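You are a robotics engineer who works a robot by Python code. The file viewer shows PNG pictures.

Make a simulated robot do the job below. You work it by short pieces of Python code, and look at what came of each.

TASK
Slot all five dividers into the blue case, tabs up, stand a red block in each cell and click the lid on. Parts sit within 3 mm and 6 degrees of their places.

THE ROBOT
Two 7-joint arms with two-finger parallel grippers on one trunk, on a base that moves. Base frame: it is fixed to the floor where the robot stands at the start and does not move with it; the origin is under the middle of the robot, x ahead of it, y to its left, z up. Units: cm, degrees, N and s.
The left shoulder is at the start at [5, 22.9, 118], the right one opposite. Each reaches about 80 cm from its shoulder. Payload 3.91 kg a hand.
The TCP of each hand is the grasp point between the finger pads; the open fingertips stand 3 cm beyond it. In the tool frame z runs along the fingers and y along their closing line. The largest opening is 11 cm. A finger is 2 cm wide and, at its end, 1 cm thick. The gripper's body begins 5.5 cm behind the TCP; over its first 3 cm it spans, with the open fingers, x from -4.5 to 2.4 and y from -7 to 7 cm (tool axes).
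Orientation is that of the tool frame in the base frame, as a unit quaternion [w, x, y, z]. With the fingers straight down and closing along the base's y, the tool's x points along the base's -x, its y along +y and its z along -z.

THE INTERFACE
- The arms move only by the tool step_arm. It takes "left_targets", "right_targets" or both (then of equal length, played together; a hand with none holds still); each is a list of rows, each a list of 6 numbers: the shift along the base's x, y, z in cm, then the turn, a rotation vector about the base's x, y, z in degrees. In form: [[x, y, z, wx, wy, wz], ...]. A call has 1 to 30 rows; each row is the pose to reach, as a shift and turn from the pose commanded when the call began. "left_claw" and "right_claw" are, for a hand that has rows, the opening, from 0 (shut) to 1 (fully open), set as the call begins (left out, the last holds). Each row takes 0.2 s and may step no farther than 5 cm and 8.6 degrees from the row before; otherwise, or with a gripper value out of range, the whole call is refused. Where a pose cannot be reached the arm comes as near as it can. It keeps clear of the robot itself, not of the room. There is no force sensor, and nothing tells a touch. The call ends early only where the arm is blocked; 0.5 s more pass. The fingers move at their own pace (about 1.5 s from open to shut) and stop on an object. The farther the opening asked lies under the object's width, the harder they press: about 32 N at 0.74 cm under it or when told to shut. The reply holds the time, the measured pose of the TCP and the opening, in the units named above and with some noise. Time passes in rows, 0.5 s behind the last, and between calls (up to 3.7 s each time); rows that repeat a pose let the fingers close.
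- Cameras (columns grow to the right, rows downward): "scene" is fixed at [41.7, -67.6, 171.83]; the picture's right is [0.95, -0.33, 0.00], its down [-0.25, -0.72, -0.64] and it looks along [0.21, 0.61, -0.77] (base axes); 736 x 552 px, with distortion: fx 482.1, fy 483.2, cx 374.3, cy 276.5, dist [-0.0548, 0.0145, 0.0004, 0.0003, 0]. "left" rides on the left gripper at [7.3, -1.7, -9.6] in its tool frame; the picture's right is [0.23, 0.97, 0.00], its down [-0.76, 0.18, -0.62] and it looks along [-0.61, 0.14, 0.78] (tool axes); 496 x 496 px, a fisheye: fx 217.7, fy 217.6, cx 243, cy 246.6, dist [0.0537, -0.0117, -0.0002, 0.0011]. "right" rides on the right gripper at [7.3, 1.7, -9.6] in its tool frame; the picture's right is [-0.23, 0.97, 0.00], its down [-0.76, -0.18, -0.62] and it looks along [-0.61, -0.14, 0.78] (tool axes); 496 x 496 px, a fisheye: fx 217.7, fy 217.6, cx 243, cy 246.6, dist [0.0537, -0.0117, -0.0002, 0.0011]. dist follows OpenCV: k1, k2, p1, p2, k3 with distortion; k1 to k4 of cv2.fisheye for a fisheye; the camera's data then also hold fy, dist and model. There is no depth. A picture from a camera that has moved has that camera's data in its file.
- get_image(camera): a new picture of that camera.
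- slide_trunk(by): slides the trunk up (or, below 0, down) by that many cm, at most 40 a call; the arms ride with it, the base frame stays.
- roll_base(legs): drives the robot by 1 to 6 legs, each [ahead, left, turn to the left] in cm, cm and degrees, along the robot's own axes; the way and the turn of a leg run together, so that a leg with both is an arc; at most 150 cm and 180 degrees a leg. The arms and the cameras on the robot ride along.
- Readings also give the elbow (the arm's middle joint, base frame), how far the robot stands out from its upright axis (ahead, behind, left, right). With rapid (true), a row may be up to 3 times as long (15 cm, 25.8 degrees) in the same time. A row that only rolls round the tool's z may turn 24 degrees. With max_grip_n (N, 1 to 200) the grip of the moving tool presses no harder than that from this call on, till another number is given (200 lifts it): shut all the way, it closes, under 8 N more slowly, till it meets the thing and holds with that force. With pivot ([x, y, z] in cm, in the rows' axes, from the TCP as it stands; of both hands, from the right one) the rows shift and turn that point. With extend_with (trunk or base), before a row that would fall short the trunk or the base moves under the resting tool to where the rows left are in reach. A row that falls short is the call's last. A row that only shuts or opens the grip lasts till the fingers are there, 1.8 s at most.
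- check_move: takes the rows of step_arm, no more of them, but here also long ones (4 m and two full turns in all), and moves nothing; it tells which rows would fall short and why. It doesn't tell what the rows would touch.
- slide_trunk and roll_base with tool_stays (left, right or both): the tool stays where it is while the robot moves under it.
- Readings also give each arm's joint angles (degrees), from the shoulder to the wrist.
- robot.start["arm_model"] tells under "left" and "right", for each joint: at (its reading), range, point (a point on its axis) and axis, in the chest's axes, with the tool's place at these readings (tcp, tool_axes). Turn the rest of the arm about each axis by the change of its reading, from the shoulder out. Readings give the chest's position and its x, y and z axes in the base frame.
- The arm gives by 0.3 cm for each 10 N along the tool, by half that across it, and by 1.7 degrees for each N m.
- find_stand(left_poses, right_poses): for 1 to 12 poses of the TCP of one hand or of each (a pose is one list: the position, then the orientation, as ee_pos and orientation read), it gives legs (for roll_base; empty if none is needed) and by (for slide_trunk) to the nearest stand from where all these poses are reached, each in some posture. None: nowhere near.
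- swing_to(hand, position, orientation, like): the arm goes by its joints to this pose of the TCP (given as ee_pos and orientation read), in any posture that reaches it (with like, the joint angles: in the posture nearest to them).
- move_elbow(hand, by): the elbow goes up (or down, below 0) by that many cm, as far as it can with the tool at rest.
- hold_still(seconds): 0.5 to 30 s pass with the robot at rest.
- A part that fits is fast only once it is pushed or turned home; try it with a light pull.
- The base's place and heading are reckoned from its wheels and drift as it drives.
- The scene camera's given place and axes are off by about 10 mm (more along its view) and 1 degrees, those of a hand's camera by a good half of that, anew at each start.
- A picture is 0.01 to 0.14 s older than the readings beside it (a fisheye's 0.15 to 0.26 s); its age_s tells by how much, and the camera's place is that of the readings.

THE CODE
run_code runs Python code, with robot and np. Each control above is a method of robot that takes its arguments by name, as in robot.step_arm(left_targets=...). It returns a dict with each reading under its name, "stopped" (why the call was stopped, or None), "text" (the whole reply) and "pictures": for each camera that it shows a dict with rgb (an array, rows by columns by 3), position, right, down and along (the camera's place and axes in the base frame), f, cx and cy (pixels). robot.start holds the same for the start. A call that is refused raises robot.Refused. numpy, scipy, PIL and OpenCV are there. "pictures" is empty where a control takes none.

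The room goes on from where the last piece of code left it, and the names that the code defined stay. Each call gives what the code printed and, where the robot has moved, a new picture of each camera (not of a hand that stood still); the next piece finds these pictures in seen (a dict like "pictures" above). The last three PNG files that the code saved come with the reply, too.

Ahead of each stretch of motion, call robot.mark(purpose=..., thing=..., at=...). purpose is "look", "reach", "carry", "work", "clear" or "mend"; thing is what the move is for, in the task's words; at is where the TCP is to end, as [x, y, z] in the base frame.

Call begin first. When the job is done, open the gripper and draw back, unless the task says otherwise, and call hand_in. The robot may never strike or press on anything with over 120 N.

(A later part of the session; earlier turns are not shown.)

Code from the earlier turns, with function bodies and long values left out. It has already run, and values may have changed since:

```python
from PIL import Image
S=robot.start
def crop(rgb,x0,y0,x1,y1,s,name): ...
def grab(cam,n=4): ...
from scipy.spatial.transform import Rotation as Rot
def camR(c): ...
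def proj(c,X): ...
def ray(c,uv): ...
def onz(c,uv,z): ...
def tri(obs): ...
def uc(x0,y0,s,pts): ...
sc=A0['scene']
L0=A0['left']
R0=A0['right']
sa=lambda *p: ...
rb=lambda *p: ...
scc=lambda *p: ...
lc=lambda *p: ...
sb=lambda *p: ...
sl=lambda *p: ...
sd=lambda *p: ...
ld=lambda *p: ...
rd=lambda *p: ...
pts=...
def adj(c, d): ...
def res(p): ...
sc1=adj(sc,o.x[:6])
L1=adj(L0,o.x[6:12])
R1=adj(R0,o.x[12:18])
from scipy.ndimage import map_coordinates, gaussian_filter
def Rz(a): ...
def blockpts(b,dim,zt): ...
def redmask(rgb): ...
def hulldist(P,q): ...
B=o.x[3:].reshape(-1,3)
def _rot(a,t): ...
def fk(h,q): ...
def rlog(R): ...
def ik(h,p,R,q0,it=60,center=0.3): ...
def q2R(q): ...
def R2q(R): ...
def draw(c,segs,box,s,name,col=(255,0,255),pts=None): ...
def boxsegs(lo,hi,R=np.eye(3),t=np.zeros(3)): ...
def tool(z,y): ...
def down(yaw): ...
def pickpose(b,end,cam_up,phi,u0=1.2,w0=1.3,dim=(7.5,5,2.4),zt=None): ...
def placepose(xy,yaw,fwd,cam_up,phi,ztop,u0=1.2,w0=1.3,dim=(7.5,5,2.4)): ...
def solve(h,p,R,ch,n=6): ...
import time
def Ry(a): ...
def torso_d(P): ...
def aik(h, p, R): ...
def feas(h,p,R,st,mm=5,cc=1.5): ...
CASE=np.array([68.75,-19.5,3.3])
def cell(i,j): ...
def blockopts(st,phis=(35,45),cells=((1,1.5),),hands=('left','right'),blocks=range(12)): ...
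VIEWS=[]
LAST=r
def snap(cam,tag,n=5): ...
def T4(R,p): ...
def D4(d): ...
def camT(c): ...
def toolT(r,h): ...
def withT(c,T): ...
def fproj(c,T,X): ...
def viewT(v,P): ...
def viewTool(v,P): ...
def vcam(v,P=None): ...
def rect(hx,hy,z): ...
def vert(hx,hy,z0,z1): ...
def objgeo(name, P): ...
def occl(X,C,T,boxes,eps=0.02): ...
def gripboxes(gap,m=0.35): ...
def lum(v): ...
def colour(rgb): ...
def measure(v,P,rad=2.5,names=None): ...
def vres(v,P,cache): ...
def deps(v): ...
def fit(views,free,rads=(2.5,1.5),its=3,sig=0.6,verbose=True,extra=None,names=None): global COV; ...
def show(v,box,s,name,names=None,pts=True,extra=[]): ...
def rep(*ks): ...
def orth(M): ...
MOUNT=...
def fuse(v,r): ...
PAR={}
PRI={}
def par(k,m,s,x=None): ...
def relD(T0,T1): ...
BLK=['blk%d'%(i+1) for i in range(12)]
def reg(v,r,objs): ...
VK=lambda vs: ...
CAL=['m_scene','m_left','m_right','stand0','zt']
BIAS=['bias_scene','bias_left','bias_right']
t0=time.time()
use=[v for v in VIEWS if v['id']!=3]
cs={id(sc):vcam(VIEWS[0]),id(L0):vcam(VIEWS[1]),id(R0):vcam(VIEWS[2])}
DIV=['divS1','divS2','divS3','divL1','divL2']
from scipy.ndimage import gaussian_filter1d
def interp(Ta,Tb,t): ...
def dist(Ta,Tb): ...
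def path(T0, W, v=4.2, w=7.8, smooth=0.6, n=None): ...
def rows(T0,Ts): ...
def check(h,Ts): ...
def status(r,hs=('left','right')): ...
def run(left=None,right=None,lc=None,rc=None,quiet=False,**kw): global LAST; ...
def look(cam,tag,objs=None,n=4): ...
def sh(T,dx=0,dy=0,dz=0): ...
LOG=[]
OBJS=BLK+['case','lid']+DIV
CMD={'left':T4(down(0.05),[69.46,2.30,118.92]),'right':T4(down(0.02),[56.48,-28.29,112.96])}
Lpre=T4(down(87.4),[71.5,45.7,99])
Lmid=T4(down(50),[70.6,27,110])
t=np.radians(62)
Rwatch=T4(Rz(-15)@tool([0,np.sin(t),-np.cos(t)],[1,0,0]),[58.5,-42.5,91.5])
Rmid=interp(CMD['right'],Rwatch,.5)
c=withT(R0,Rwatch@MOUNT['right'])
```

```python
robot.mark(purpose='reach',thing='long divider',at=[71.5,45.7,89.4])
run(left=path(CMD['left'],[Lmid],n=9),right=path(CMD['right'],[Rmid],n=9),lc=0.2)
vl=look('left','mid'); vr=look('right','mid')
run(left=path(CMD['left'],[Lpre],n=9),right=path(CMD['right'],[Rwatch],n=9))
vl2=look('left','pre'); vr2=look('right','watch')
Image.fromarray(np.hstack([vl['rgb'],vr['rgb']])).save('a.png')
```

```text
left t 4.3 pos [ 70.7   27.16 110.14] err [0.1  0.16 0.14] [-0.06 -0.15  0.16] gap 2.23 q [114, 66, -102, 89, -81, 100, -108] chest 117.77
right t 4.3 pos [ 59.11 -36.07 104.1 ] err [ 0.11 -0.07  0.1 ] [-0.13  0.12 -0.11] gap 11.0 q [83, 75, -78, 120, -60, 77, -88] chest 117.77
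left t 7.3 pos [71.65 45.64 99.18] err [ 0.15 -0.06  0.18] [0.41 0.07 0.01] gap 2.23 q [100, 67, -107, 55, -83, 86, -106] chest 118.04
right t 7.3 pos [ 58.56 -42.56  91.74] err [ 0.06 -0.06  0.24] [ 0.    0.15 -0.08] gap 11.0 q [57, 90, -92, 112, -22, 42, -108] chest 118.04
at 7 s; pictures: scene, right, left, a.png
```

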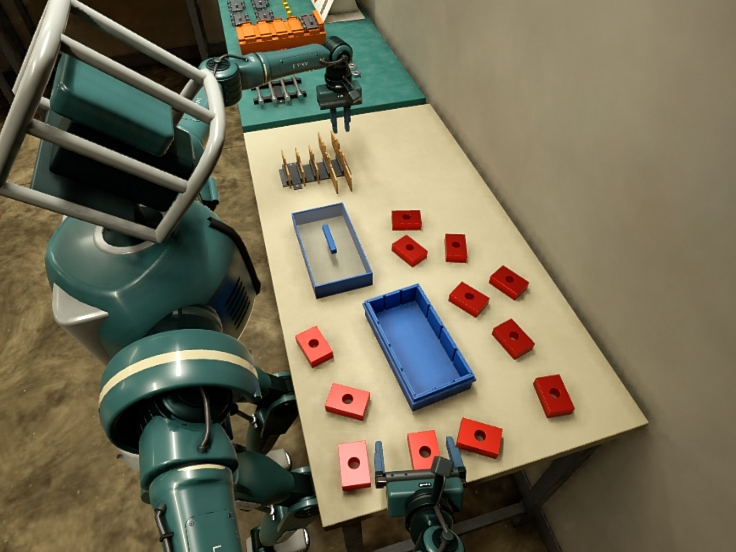

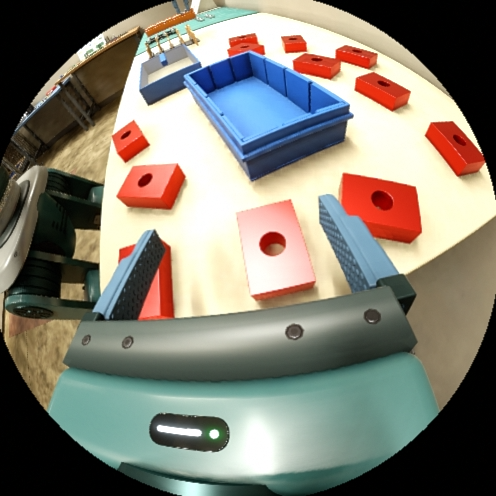

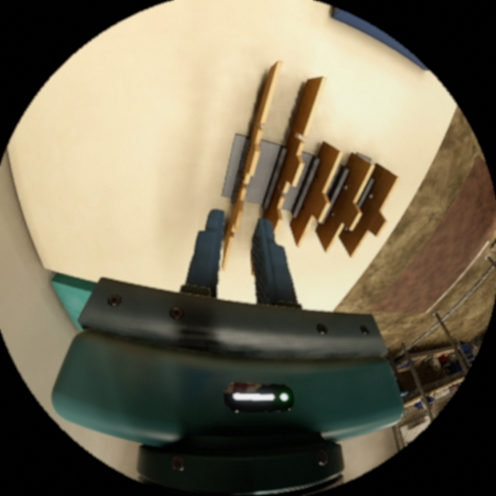

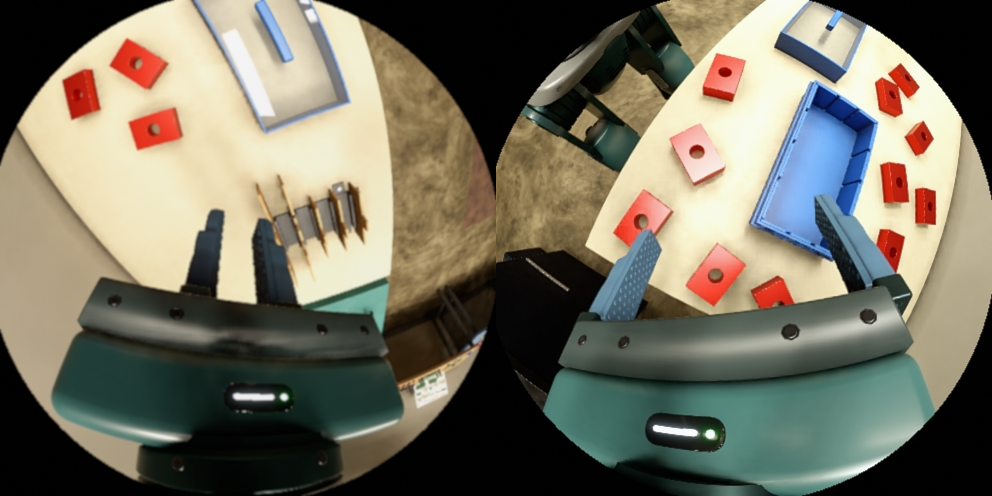

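```python
for v,lg in((vl,LOG[0]),(vr,LOG[0]),(vl2,LOG[1]),(vr2,LOG[1])):
    h=v['cam']; Tc=camT(v)@np.linalg.inv(MOUNT[h]); C=lg[1][h]
    print(h,'cam-cmd',Tc[:3,3]-C[:3,3],np.degrees(rlog(Tc[:3,:3]@C[:3,:3].T)),' read-cmd',lg[2][h][:3,3]-C[:3,3],np.degrees(rlog(lg[2][h][:3,:3]@C[:3,:3].T)))
for h in('left','right'):
    v=seen[h]; Tc=camT(v)@np.linalg.inv(MOUNT[h]); C=CMD[h]; print(h,'seen',Tc[:3,3]-C[:3,3],np.degrees(rlog(Tc[:3,:3]@C[:3,:3].T)))
print(open('now.json').read()[:1500])
```

```text
left cam-cmd [ 0.2   0.19 -0.11] [-0.04 -0.12  0.03]  read-cmd [0.1  0.16 0.14] [-0.06 -0.15  0.16]
right cam-cmd [ 0.17 -0.03  0.01] [-0.05  0.27 -0.06]  read-cmd [ 0.11 -0.07  0.1 ] [-0.13  0.12 -0.11]
left cam-cmd [0.21 0.1  0.21] [ 0.18  0.07 -0.11]  read-cmd [ 0.15 -0.06  0.18] [0.41 0.07 0.01]
right cam-cmd [0.18 0.1  0.04] [ 0.21  0.03 -0.1 ]  read-cmd [ 0.06 -0.06  0.24] [ 0.    0.15 -0.08]
left seen [0.21 0.1  0.21] [ 0.18  0.07 -0.11]
right seen [0.18 0.1  0.04] [ 0.21  0.03 -0.1 ]
{"scene": "pics/066_scene", "right": "pics/066_right", "left": "pics/066_left"}
at 7 s; pictures: none, as the robot has not moved
```

```python
def fuse(v,r,settled=False):
    T=toolT(r,v['cam']); Tc=camT(v)@np.linalg.inv(MOUNT[v['cam']])
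    T[:3,:3]=orth(T[:3,:3]*.4+Tc[:3,:3]*.6) if settled else Tc[:3,:3]
    w=.2 if settled else .45; T[:3,3]=T[:3,3]*(1-w)+Tc[:3,3]*w; return T
for v,lg in((vl,LOG[0]),(vr,LOG[0]),(vl2,LOG[1]),(vr2,LOG[1])):
    h=v['cam']; Tc=camT(v)@np.linalg.inv(MOUNT[h]); v['T'][:3,:3]=Tc[:3,:3]; v['T'][:3,3]=.55*lg[2][h][:3,3]+.45*Tc[:3,3]
    par('v%d'%v['id'],np.zeros(6),[.08,.08,.08,.06,.06,.06])
new=[vl,vr,vl2,vr2]
for n,p in zip(DIV,[(55.5,46.5),(59.5,46.3),(63.5,46.1),(67.5,45.9),(71.5,45.7)]): PAR[n][:]=[p[0],p[1],-2.6,0]
NOD=BLK+['case','lid']
for v in new: PRI['v%d'%v['id']]=(np.zeros(6),np.array([.6,.6,.6,.1,.1,.1]))
fit([vl,vr,vr2],VK([vl,vr,vr2]),rads=(8,5,3,2),its=3,names=NOD)
rep(*VK([vl,vr,vr2]))
for v in new: PRI['v%d'%v['id']]=(np.zeros(6),np.array([.08,.08,.08,.06,.06,.06]))
use=[v for v in VIEWS if v['id'] not in(3,vl2['id'])]
fit(use,CAL+BLK+['case','lid','bdim','cdim','ldim']+BIAS+VK(use),rads=(2,2,1.5),its=3,names=NOD)
rep(*CAL,*BIAS,'bdim','cdim','ldim','case','lid',*VK(use))
show(vr2,(170,40,370,190),6,'a.png',pts=False); show(vl2,(190,40,420,310),4,'b.png',DIV); crop(vr2['rgb'],170,40,370,190,6,'c.png')
```

```text
views [(6, 'l', 174, 0.21), (7, 'r', 809, 0.35), (9, 'r', 794, 0.38)]
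v6 [0.39, -0.05, 0.26, 0.02, 0.01, -0.05] +- [0.05, 0.04, 0.07, 0.09, 0.1, 0.07]
v7 [-0.11, 0.1, -0.22, -0.24, -0.09, -0.47] +- [0.02, 0.02, 0.02, 0.03, 0.05, 0.02]
v9 [-0.34, 0.42, -0.4, -0.2, -0.09, -0.11] +- [0.01, 0.01, 0.01, 0.03, 0.02, 0.02]
views [(0, 's', 992, 0.12), (1, 'l', 309, 0.14), (2, 'r', 227, 0.23), (4, 'l', 712, 0.13), (5, 'r', 697, 0.17), (6, 'l', 176, 0.13), (7, 'r', 789, 0.17), (9, 'r', 787, 0.17)]
m_scene [0.69, 0.14, 0.39, 0.35, 0.07, -0.02] +- [0.16, 0.15, 0.32, 0.07, 0.08, 0.08]
m_left [0.19, 0.1, -1.21, 0.41, 1.05, 0.26] +- [0.09, 0.13, 0.2, 0.08, 0.08, 0.09]
m_right [0.64, -0.26, 0.29, 0.35, -0.35, -0.35] +- [0.1, 0.08, 0.2, 0.05, 0.05, 0.08]
stand0 [-0.01, 0.11, -0.06] +- [0.09, 0.09, 0.06]
zt [83.85] +- [0.17]
bias_scene [-0.01] +- [0.04]
bias_left [0.36] +- [0.04]
bias_right [0.06] +- [0.04]
bdim [7.54, 5.01, 2.39] +- [0.02, 0.02, 0.02]
cdim [6.44, 12.44, 5.24, 6.88, 12.88, 3.71, 4.14, 5.7, 11.71, 0.33, 5.29, 3.95, 5.93] +- [0.02, 0.03, 0.03, 0.02, 0.04, 0.06, 0.07, 0.02, 0.03, 0.03, 0.03, 0.05, 0.04]
ldim [6.8, 12.81, 4.25, 0.6, 4.0, 1.5] +- [0.03, 0.06, 0.08, 0.6, 0.6, 0.6]
case [68.15, -19.21, 3.47] +- [0.1, 0.09, 0.09]
lid [58.84, 13.37, -0.88] +- [0.09, 0.12, 0.14]
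Traceback (most recent call last):
  File "code21", line 18, in <module>
    rep(*CAL,*BIAS,'bdim','cdim','ldim','case','lid',*VK(use))
    ~~~^^^^^^^^^^^^^^^^^^^^^^^^^^^^^^^^^^^^^^^^^^^^^^^^^^^^^^^
KeyError: 'v0'
at 7 s; pictures: none, as the robot has not moved
```

```python
VK=lambda vs:['v%d'%v['id'] for v in vs if v['cam']!='scene']
rep(*VK(use))
show(vr2,(170,40,370,190),6,'a.png',pts=False); show(vl2,(190,40,420,310),4,'b.png',DIV); crop(vr2['rgb'],170,40,370,190,6,'c.png')
```

```text
v1 [-0.03, 0.01, -0.02, 0.02, -0.02, -0.02] +- [0.05, 0.05, 0.04, 0.04, 0.04, 0.04]
v2 [0.03, -0.01, 0.0, 0.0, 0.02, 0.02] +- [0.04, 0.04, 0.04, 0.04, 0.04, 0.04]
v4 [0.01, -0.01, -0.02, -0.02, 0.02, 0.02] +- [0.04, 0.04, 0.04, 0.04, 0.04, 0.04]
v5 [-0.05, -0.0, 0.01, 0.01, 0.01, 0.06] +- [0.04, 0.04, 0.04, 0.04, 0.04, 0.03]
v6 [0.05, -0.01, 0.09, -0.02, 0.01, -0.0] +- [0.07, 0.07, 0.06, 0.06, 0.06, 0.06]
v7 [0.16, 0.04, -0.02, -0.05, -0.01, -0.27] +- [0.05, 0.04, 0.04, 0.04, 0.05, 0.04]
v9 [-0.1, 0.01, -0.01, 0.02, -0.06, 0.1] +- [0.06, 0.07, 0.05, 0.05, 0.04, 0.04]
at 7 s; pictures: a.png, b.png, c.png
```

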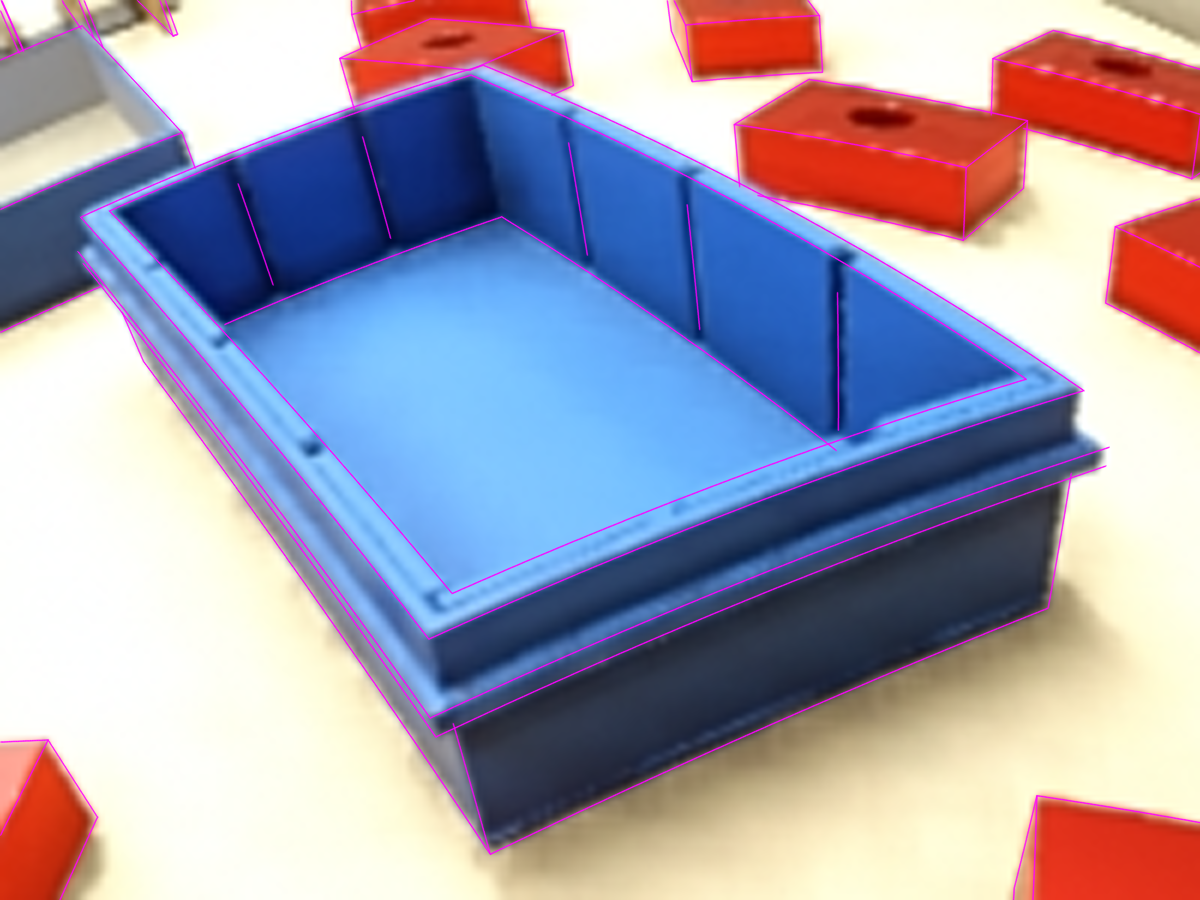

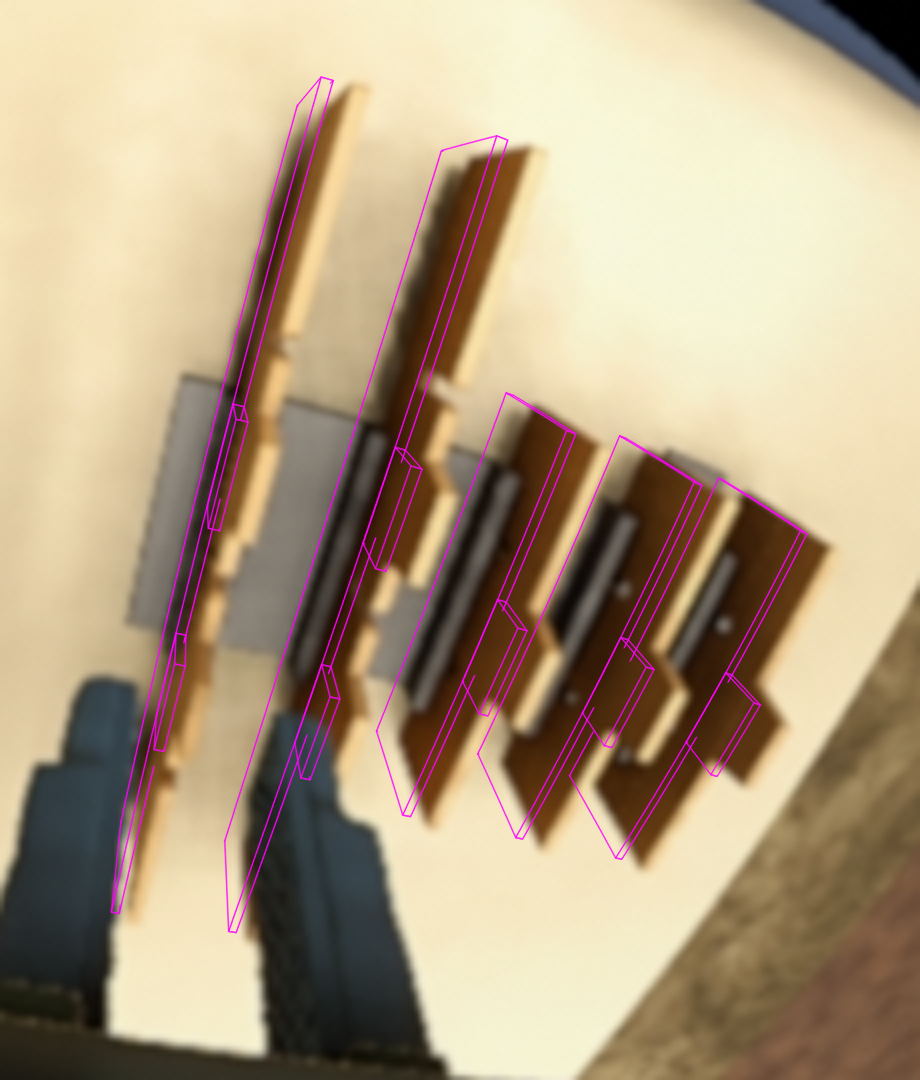

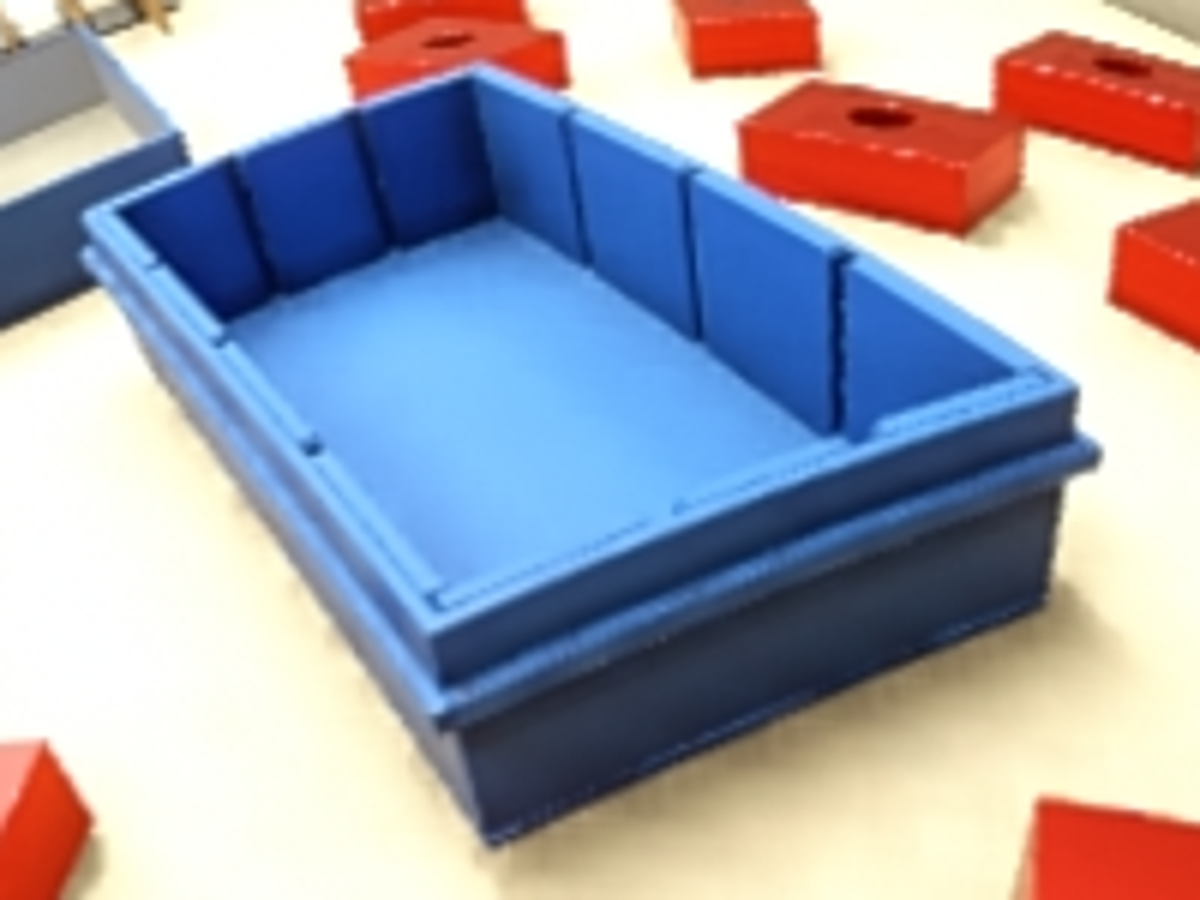

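```python
def fingersegs(v,gap,w=1,zt=3):
    T=viewTool(v,PAR); s=[]
    for a in(-1,1):
        s+=boxsegs([-w,min(a*gap/2,a*(gap/2+1)),0.5],[w,max(a*gap/2,a*(gap/2+1)),zt],T[:3,:3],T[:3,3])
        for x in(-w,w): s.append((T[:3,:3]@[x,a*gap/2,-5]+T[:3,3],T[:3,:3]@[x,a*gap/2,.5]+T[:3,3]))
    return s
draw(vcam(vl),fingersegs(vl,2.2),(175,195,315,315),8,'a.png')
draw(vcam(VIEWS[4]),fingersegs(VIEWS[4],11),(90,185,380,320),5,'b.png')
draw(vcam(vr2),fingersegs(vr2,11),(90,185,410,325),5,'c.png')
```

```text
at 7 s; pictures: a.png, b.png, c.png
```

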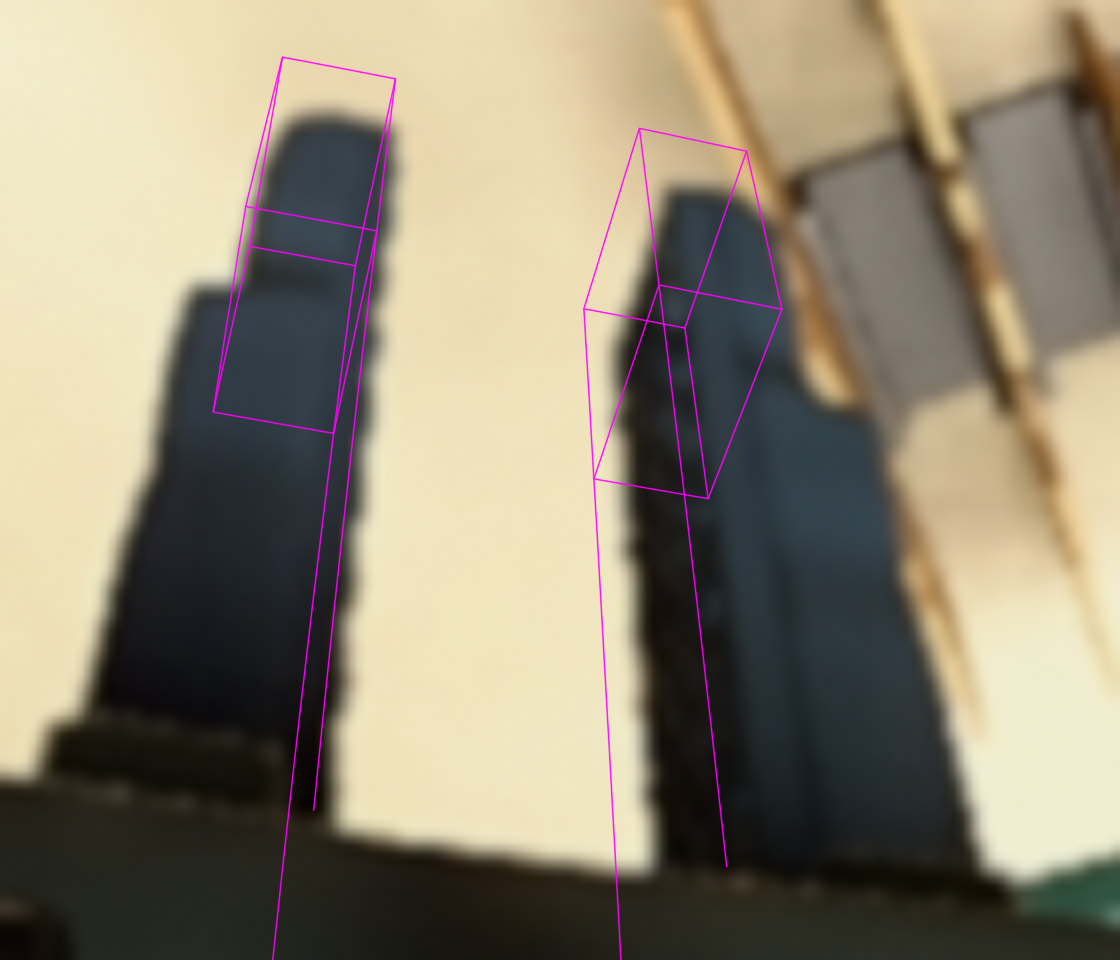

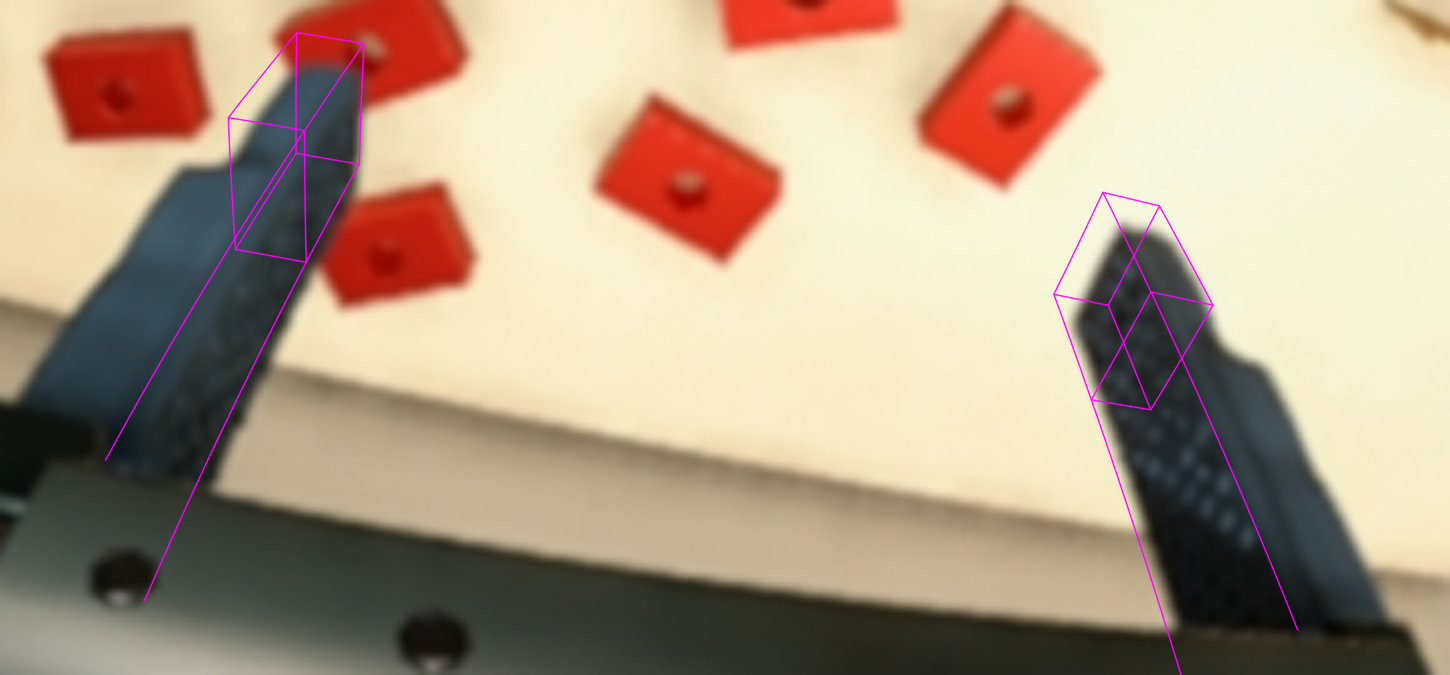

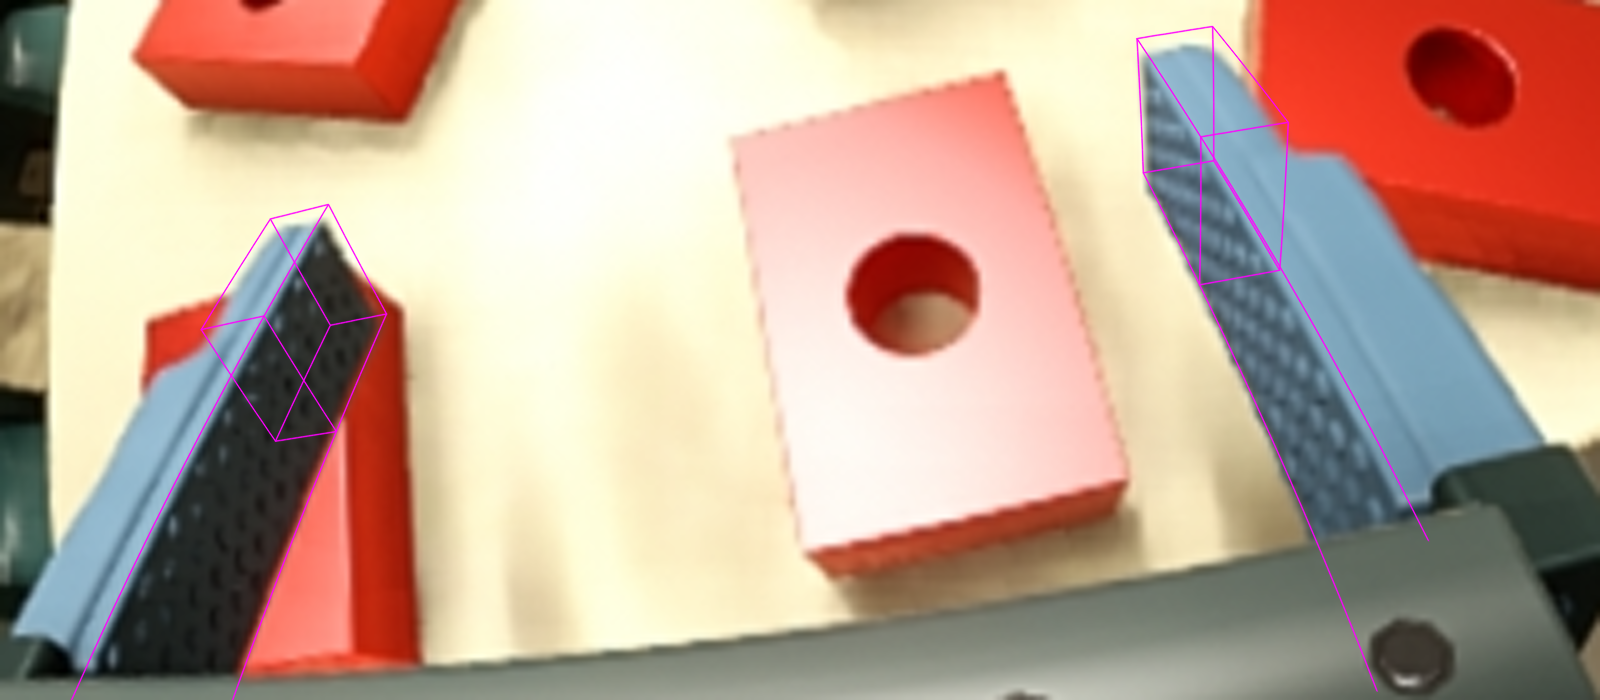

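```python
par('fdim',[1.0,3.0,0.0],[.06,.08,.02])   # half width, tip z, pad offset
def fsegs(gap,P):
    w,zt,dg=P['fdim']; s=[]
    for a in(-1,1):
        y=a*(gap/2+dg); s+=[((-w,y,zt-.3),(-w,y,-2)),((-w+.2,y,zt),(w-.2,y,zt)),((w,y+a*.12,zt),(w,y+a*.45,zt))]
    return np.array(s)
def fmeasure(v,gap,rad):
    T=MOUNT[v['cam']]@D4(PAR['m_'+v['cam']]); Sg=fsegs(gap,PAR); Y=lum(v); out=[]
    for i,(a,b) in enumerate(Sg):
        for t in np.linspace(0,1,[10,5,3][i%3]):
            X=a+t*(b-a); u=fproj(v,T,X[None])[0]; tg=fproj(v,T,(X+1e-3*(b-a))[None])[0]-u; tg/=np.linalg.norm(tg); nr=np.array([-tg[1],tg[0]])
            s=np.arange(-rad-3,rad+3.01,.25); q=u+s[:,None]*nr; pr=map_coordinates(Y,[q[:,1],q[:,0]],order=1); g=gaussian_filter1d(pr,2.4,order=1,mode='nearest')*4
            j=np.argmax(np.abs(g)*(np.abs(s)<=rad)); A,Bq,C=np.abs(g[j-1:j+2])
            if Bq<20 or Bq<A or Bq<C or max(pr[max(j-10,0)],pr[min(j+10,len(s)-1)])<170: continue
            out.append((i,t,*(u+nr*(s[j]+.125*(A-C)/(A-2*Bq+C))),*nr,np.sign(g[j])))
    return np.array(out)
FV=[(VIEWS[1],11),(VIEWS[4],11),(vl,2.2),(VIEWS[2],11),(vr2,11),(vr,11)]
def fres(P):
    r=[]
    for (v,gap),m in zip(FV,FM):
        if not len(m): continue
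        Sg=fsegs(gap,P)[m[:,0].astype(int)]; X=Sg[:,0]+m[:,1:2]*(Sg[:,1]-Sg[:,0]); u=fproj(v,MOUNT[v['cam']]@D4(P['m_'+v['cam']]),X)
        e=((u-m[:,2:4])*m[:,4:6]).sum(1)-m[:,6]*P['fbias'][int(v['cam']=='right')]; r.append(np.sign(e)*np.sqrt(2*(np.sqrt(1+(e/.5)**2)-1))*.8)
    return np.concatenate(r)
par('fbias',[.4,.1],[.2,.2])
ALLP=lambda use:CAL+BLK+['case','lid','bdim','cdim','ldim','fdim','fbias']+BIAS+VK(use)
for rad in(8,3,2):
    FM=[fmeasure(v,g,rad) for v,g in FV]
    fit(use,ALLP(use),rads=(1.5,),its=4,names=NOD,extra=fres)
print([len(m) for m in FM],np.std(fres(PAR)))
rep(*CAL,*BIAS,'bdim','cdim','ldim','case','lid','fdim','fbias',*VK(use))
draw(vcam(vl),fingersegs(vl,2.2),(175,195,315,315),7,'a.png')
show(vl2,(190,40,420,310),4,'b.png',DIV)
```

```text
views [(0, 's', 962, 0.12), (1, 'l', 316, 0.13), (2, 'r', 228, 0.2), (4, 'l', 713, 0.14), (5, 'r', 695, 0.17), (6, 'l', 176, 0.09), (7, 'r', 788, 0.18), (9, 'r', 823, 0.17)]
views [(0, 's', 966, 0.12), (1, 'l', 353, 0.13), (2, 'r', 253, 0.2), (4, 'l', 718, 0.14), (5, 'r', 712, 0.18), (6, 'l', 178, 0.09), (7, 'r', 805, 0.18), (9, 'r', 828, 0.17)]
views [(0, 's', 966, 0.12), (1, 'l', 354, 0.13), (2, 'r', 256, 0.2), (4, 'l', 718, 0.14), (5, 'r', 711, 0.17), (6, 'l', 178, 0.09), (7, 'r', 806, 0.17), (9, 'r', 828, 0.17)]
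[27, 25, 36, 23, 24, 14] 0.7379979149510818
m_scene [0.77, 0.17, 0.92, 0.3, 0.01, -0.03] +- [0.13, 0.13, 0.15, 0.07, 0.07, 0.06]
m_left [0.01, -0.26, -1.04, 0.38, 1.07, 0.18] +- [0.02, 0.04, 0.06, 0.06, 0.06, 0.05]
m_right [0.67, -0.4, 0.39, 0.32, -0.39, -0.4] +- [0.01, 0.04, 0.06, 0.04, 0.04, 0.05]
stand0 [0.17, 0.06, -0.09] +- [0.07, 0.08, 0.05]
zt [83.87] +- [0.07]
bias_scene [0.04] +- [0.04]
bias_left [0.42] +- [0.04]
bias_right [0.12] +- [0.04]
bdim [7.51, 5.0, 2.39] +- [0.02, 0.02, 0.02]
cdim [6.4, 12.37, 5.24, 6.84, 12.81, 3.68, 4.05, 5.66, 11.63, 0.34, 5.3, 3.93, 5.9] +- [0.02, 0.02, 0.03, 0.02, 0.03, 0.06, 0.07, 0.01, 0.02, 0.03, 0.02, 0.05, 0.03]
ldim [6.78, 12.75, 4.22, 0.6, 4.0, 1.5] +- [0.02, 0.05, 0.07, 0.6, 0.6, 0.6]
case [68.06, -19.25, 3.53] +- [0.04, 0.04, 0.06]
lid [58.78, 13.15, -0.85] +- [0.05, 0.07, 0.12]
fdim [0.94, 2.88, 0.0] +- [0.01, 0.06, 0.01]
fbias [0.62, -0.14] +- [0.15, 0.16]
v1 [-0.03, 0.01, -0.04, 0.03, -0.03, -0.02] +- [0.04, 0.04, 0.04, 0.04, 0.04, 0.04]
v2 [0.03, -0.01, 0.02, 0.0, 0.02, 0.02] +- [0.04, 0.04, 0.04, 0.04, 0.04, 0.04]
v4 [-0.01, 0.04, -0.07, -0.03, 0.01, 0.03] +- [0.04, 0.04, 0.04, 0.04, 0.04, 0.04]
v5 [-0.11, 0.01, 0.05, 0.01, 0.01, 0.06] +- [0.04, 0.04, 0.03, 0.03, 0.04, 0.03]
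v6 [0.22, 0.08, 0.04, -0.03, 0.05, 0.03] +- [0.06, 0.05, 0.06, 0.06, 0.06, 0.06]
v7 [0.1, 0.02, -0.02, -0.05, -0.01, -0.27] +- [0.04, 0.04, 0.04, 0.04, 0.05, 0.04]
v9 [-0.16, -0.06, -0.03, 0.02, -0.06, 0.11] +- [0.05, 0.05, 0.05, 0.04, 0.04, 0.03]
at 7 s; pictures: a.png, b.png
```

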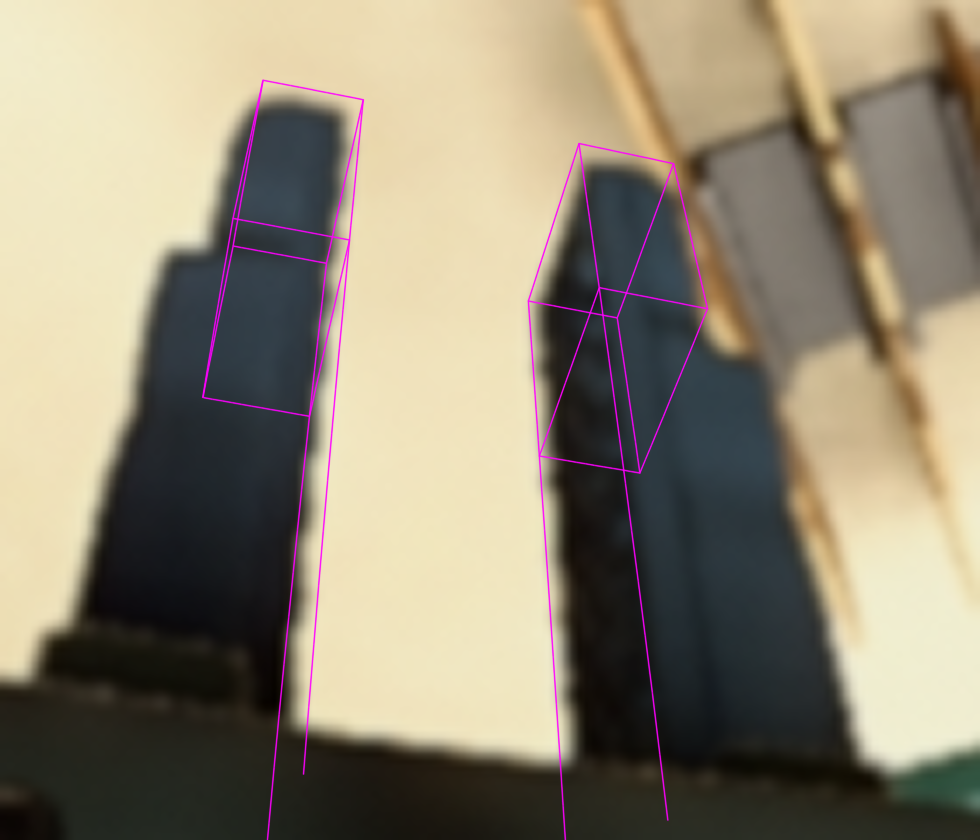

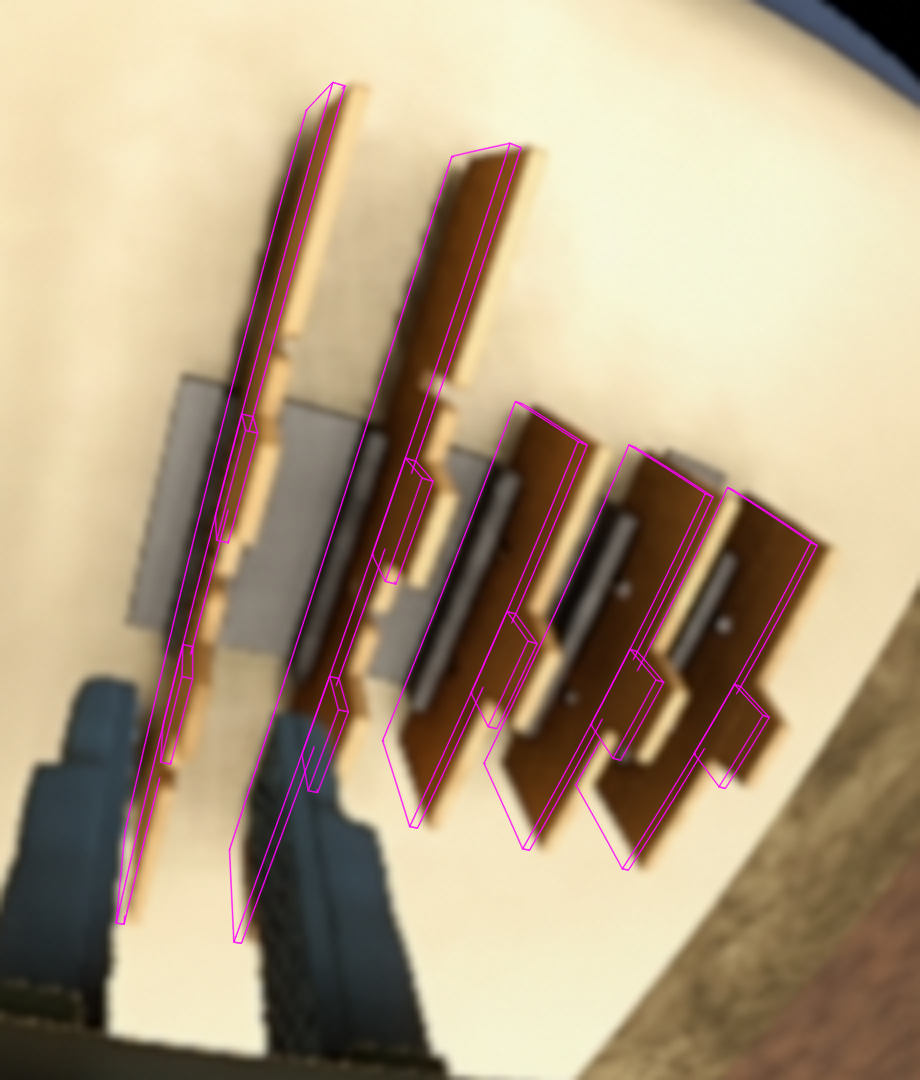

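```python
c=vcam(vl2)
print(onz(c,uc(190,40,4,[(360,86),(135,922),(539,148),(603,447),(434,826),(736,497),(545,850),(832,545),(645,869)]),89.0))
print(onz(c,uc(190,40,4,[(399,735),(503,763),(594,787)]),84.17))
_measure0=measure
def dmeasure(v,P,rad,n,bottom=False):
    T=viewT(v,P); C=T[:3,3]; G={k:objgeo(k,P) for k in v['objs']}; To,S_,K,bx=G[n]; Y=lum(v); Cl=(C-To[:3,3])@To[:3,:3]; side=np.sign(Cl[0]); h=P['ddim'][1]
    rgb=v['rgb'].astype(np.float32); si=[];tt=[];U=[];NR=[];SG=[]
    for i,(a,b) in enumerate(S_):
        if not(a[0]*side>0 and b[0]*side>0): continue
        if i>=12 and abs(a[2]-h)<1e-6 and abs(b[2]-h)<1e-6: continue
        if a[2]<1e-6 and b[2]<1e-6 and not bottom: continue
        lo,hi=bx[i//12]; cen=(np.array(lo)+hi)/2; cen[0]=a[0]; d=(b-a)/np.linalg.norm(b-a); inw=cen-a; inw-=d*(inw@d); inw/=np.linalg.norm(inw)
        W=lambda x:x@To[:3,:3].T+To[:3,3]
        u=fproj(v,T,W(np.linspace(a,b,5))); L=np.linalg.norm(np.diff(u,axis=0),axis=1).sum()
        if L<7 or L>1500: continue
        t=np.linspace(2.8/L,1-2.8/L,int(min(40,max(2,(L-4)/2)))); Xl=a+t[:,None]*(b-a); X=W(Xl); u=fproj(v,T,X)
        tg=fproj(v,T,W(Xl+d*1e-3))-u; tg/=np.linalg.norm(tg,axis=1)[:,None]; nr=np.c_[-tg[:,1],tg[:,0]]
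        dep=((fproj(v,T,W(Xl+inw*1.7))-u)*nr).sum(1); nr*=-np.sign(dep)[:,None]
        ok=(np.abs(dep)>2.5)&(u.min(1)>7)&(u[:,0]<Y.shape[1]-8)&(u[:,1]<Y.shape[0]-8)
        if v['model']=='fisheye': ok&=np.hypot(u[:,0]-v['cx'],u[:,1]-v['cy'])<240
        Xo=W(Xl-inw*.12)
        for n2,(T2,_,_,b2) in G.items():
            ok&=~occl(X,C,T2,b2)
            if n2==n:
                for lo2,hi2 in b2: q=Xl-inw*.12; ok&=~((q[:,1]>lo2[1]-.1)&(q[:,1]<hi2[1]+.1)&(q[:,2]>lo2[2])&(q[:,2]<hi2[2]))
        for Tg,gap in v['grips']: ok&=~occl(X,C,viewTool(v,P) if(v['cam']!='scene' and Tg is v['T']) else Tg,gripboxes(gap,.2))
        s=np.arange(-rad-3,rad+3.01,.25); q=u[:,None]+nr[:,None]*s[None,:,None]
        pr=sum(map_coordinates(Y,[q[...,1]+k*tg[:,1:2],q[...,0]+k*tg[:,0:1]],order=1,mode='nearest') for k in(-1,0,1))/3
        gr=gaussian_filter1d(pr,2.4,axis=1,order=1,mode='nearest')*4; j=(gr*(np.abs(s)<=rad)*np.exp(-(s/(1.6*rad))**2)).argmax(1).clip(1,len(s)-2); I=np.arange(len(j))
        for it in range(3): j=(j+(gr[I,j+1]>gr[I,j]).astype(int)-(gr[I,j-1]>gr[I,j]).astype(int)).clip(1,len(s)-2)
        A,Bq,Cq=gr[I,j-1],gr[I,j],gr[I,j+1]; off=s[j]+.125*(A-Cq)/np.minimum(A-2*Bq+Cq,-1e-6); um=u+nr*off[:,None]
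        q=um-nr*2; cc=np.stack([map_coordinates(rgb[...,k],[q[:,1],q[:,0]],order=1,mode='nearest') for k in range(3)],1)
        ok&=(Bq>8)&(Bq>=A)&(Bq>=Cq)&(np.abs(off)<rad)&(cc[:,0]>cc[:,2]*1.5)
        si+=[i]*ok.sum(); tt+=list(t[ok]); U+=list(um[ok]); NR+=list(nr[ok])
    if len(si)<3: return []
    return [dict(n=n,si=np.array(si),t=np.array(tt),u=np.array(U),nr=np.array(NR),sg=np.ones(len(si)),w=np.ones(len(si)))]
def measure(v,P,rad=2.5,names=None):
    names=[n for n in v['objs'] if names is None or n in names]
    out=_measure0(v,P,rad,[n for n in names if n[:3]!='div'])
    for n in names:
        if n[:3]=='div': out+=dmeasure(v,P,rad,n,v.get('bottom',False))
    return out
for n,p in zip(DIV,[(55.05,46.3),(59.05,46.1),(63.05,45.9),(67.05,45.7),(71.05,45.5)]): PAR[n][:]=[p[0],p[1],-2.6,0]; PRI[n]=(PAR[n].copy(),np.array([1,1,2,1.5]))
use=[v for v in VIEWS if v['id']!=3]
fit(use,DIV,rads=(3,2),its=3,names=DIV)
fit(use,DIV+['ddim']+VK([vl2]),rads=(2,1.5),its=3,names=DIV)
rep(*DIV,'ddim',*VK([vl2]))
fit(use,ALLP(use)+DIV+['ddim'],rads=(1.5,),its=3,extra=fres)
rep(*CAL,'case','cdim',*DIV,'ddim',*VK(use))
show(vl2,(190,40,420,310),4,'b.png',DIV); show(VIEWS[0],(265,115,375,205),8,'a.png',DIV)
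```

```text
[[70.5  33.55 89.  ]
 [71.55 57.64 89.  ]
 [66.41 33.7  89.  ]
 [62.65 39.95 89.  ]
 [63.14 52.04 89.  ]
 [58.38 40.01 89.  ]
 [59.09 52.31 89.  ]
 [54.55 40.25 89.  ]
 [54.99 52.46 89.  ]]
[[63.39 51.86 84.17]
 [59.18 52.24 84.17]
 [55.08 52.54 84.17]]
views [(0, 's', 0, 0), (1, 'l', 61, 0.71), (2, 'r', 62, 0.32), (4, 'l', 0, 0), (5, 'r', 0, 0), (6, 'l', 59, 1.19), (7, 'r', 0, 0), (8, 'l', 237, 0.27), (9, 'r', 0, 0)]
views [(0, 's', 0, 0), (1, 'l', 77, 0.32), (2, 'r', 61, 0.39), (4, 'l', 0, 0), (5, 'r', 0, 0), (6, 'l', 46, 0.28), (7, 'r', 0, 0), (8, 'l', 234, 0.09), (9, 'r', 0, 0)]
divS1 [54.94, 46.32, -2.72, -0.05] +- [0.06, 0.07, 0.21, 0.66]
divS2 [58.97, 46.15, -2.72, 0.39] +- [0.06, 0.07, 0.19, 0.61]
divS3 [63.06, 45.94, -2.81, 0.1] +- [0.06, 0.07, 0.19, 0.57]
divL1 [67.13, 45.78, -2.77, 0.19] +- [0.07, 0.08, 0.15, 0.62]
divL2 [71.18, 45.6, -2.51, 0.31] +- [0.12, 0.12, 0.31, 1.14]
ddim [0.26, 4.83, 24.4, 12.26, 1.85, 2.71, 2.99, 0.33] +- [0.06, 0.19, 0.13, 0.05, 0.03, 0.05, 0.05, 0.18]
v8 [0.04, -0.08, 0.11, 0.04, 0.01, -0.0] +- [0.06, 0.04, 0.05, 0.06, 0.06, 0.06]
views [(0, 's', 966, 0.12), (1, 'l', 430, 0.15), (2, 'r', 315, 0.22), (4, 'l', 718, 0.14), (5, 'r', 711, 0.17), (6, 'l', 225, 0.11), (7, 'r', 806, 0.18), (8, 'l', 235, 0.08), (9, 'r', 829, 0.17)]
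m_scene [0.77, 0.17, 0.93, 0.3, 0.01, -0.04] +- [0.13, 0.13, 0.15, 0.07, 0.07, 0.06]
m_left [0.01, -0.26, -1.05, 0.38, 1.08, 0.16] +- [0.02, 0.04, 0.06, 0.06, 0.06, 0.05]
m_right [0.67, -0.4, 0.39, 0.32, -0.38, -0.4] +- [0.01, 0.04, 0.06, 0.04, 0.04, 0.04]
stand0 [0.16, 0.07, -0.09] +- [0.06, 0.08, 0.05]
zt [83.88] +- [0.07]
case [68.05, -19.24, 3.54] +- [0.04, 0.03, 0.06]
cdim [6.4, 12.37, 5.24, 6.84, 12.8, 3.68, 4.04, 5.66, 11.62, 0.34, 5.29, 3.93, 5.9] +- [0.01, 0.02, 0.03, 0.02, 0.03, 0.06, 0.07, 0.01, 0.02, 0.03, 0.02, 0.05, 0.03]
divS1 [54.91, 46.3, -2.68, -0.03] +- [0.08, 0.09, 0.22, 0.67]
divS2 [58.94, 46.14, -2.7, 0.39] +- [0.08, 0.09, 0.2, 0.62]
divS3 [63.03, 45.92, -2.78, 0.1] +- [0.08, 0.08, 0.2, 0.57]
divL1 [67.1, 45.78, -2.75, 0.11] +- [0.09, 0.09, 0.16, 0.62]
divL2 [71.16, 45.58, -2.59, 0.22] +- [0.13, 0.14, 0.33, 1.15]
ddim [0.29, 4.85, 24.39, 12.24, 1.85, 2.7, 2.98, 0.34] +- [0.07, 0.19, 0.13, 0.05, 0.03, 0.05, 0.05, 0.18]
v1 [-0.02, 0.02, -0.05, 0.03, -0.03, -0.03] +- [0.04, 0.04, 0.04, 0.03, 0.04, 0.04]
v2 [0.02, -0.02, 0.01, -0.01, 0.02, 0.03] +- [0.04, 0.04, 0.04, 0.03, 0.04, 0.04]
v4 [-0.01, 0.05, -0.08, -0.03, 0.01, 0.04] +- [0.04, 0.04, 0.04, 0.04, 0.04, 0.03]
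v5 [-0.11, 0.01, 0.05, 0.01, 0.01, 0.06] +- [0.04, 0.04, 0.03, 0.03, 0.04, 0.03]
v6 [0.23, 0.1, 0.03, -0.03, 0.06, 0.02] +- [0.05, 0.05, 0.05, 0.05, 0.06, 0.05]
v7 [0.1, 0.02, -0.02, -0.04, -0.01, -0.28] +- [0.04, 0.04, 0.04, 0.04, 0.05, 0.03]
v8 [0.04, -0.05, 0.08, 0.03, 0.01, -0.0] +- [0.07, 0.06, 0.06, 0.06, 0.06, 0.06]
v9 [-0.15, -0.07, -0.03, 0.02, -0.05, 0.11] +- [0.05, 0.05, 0.04, 0.04, 0.04, 0.03]
at 7 s; pictures: b.png, a.png
```

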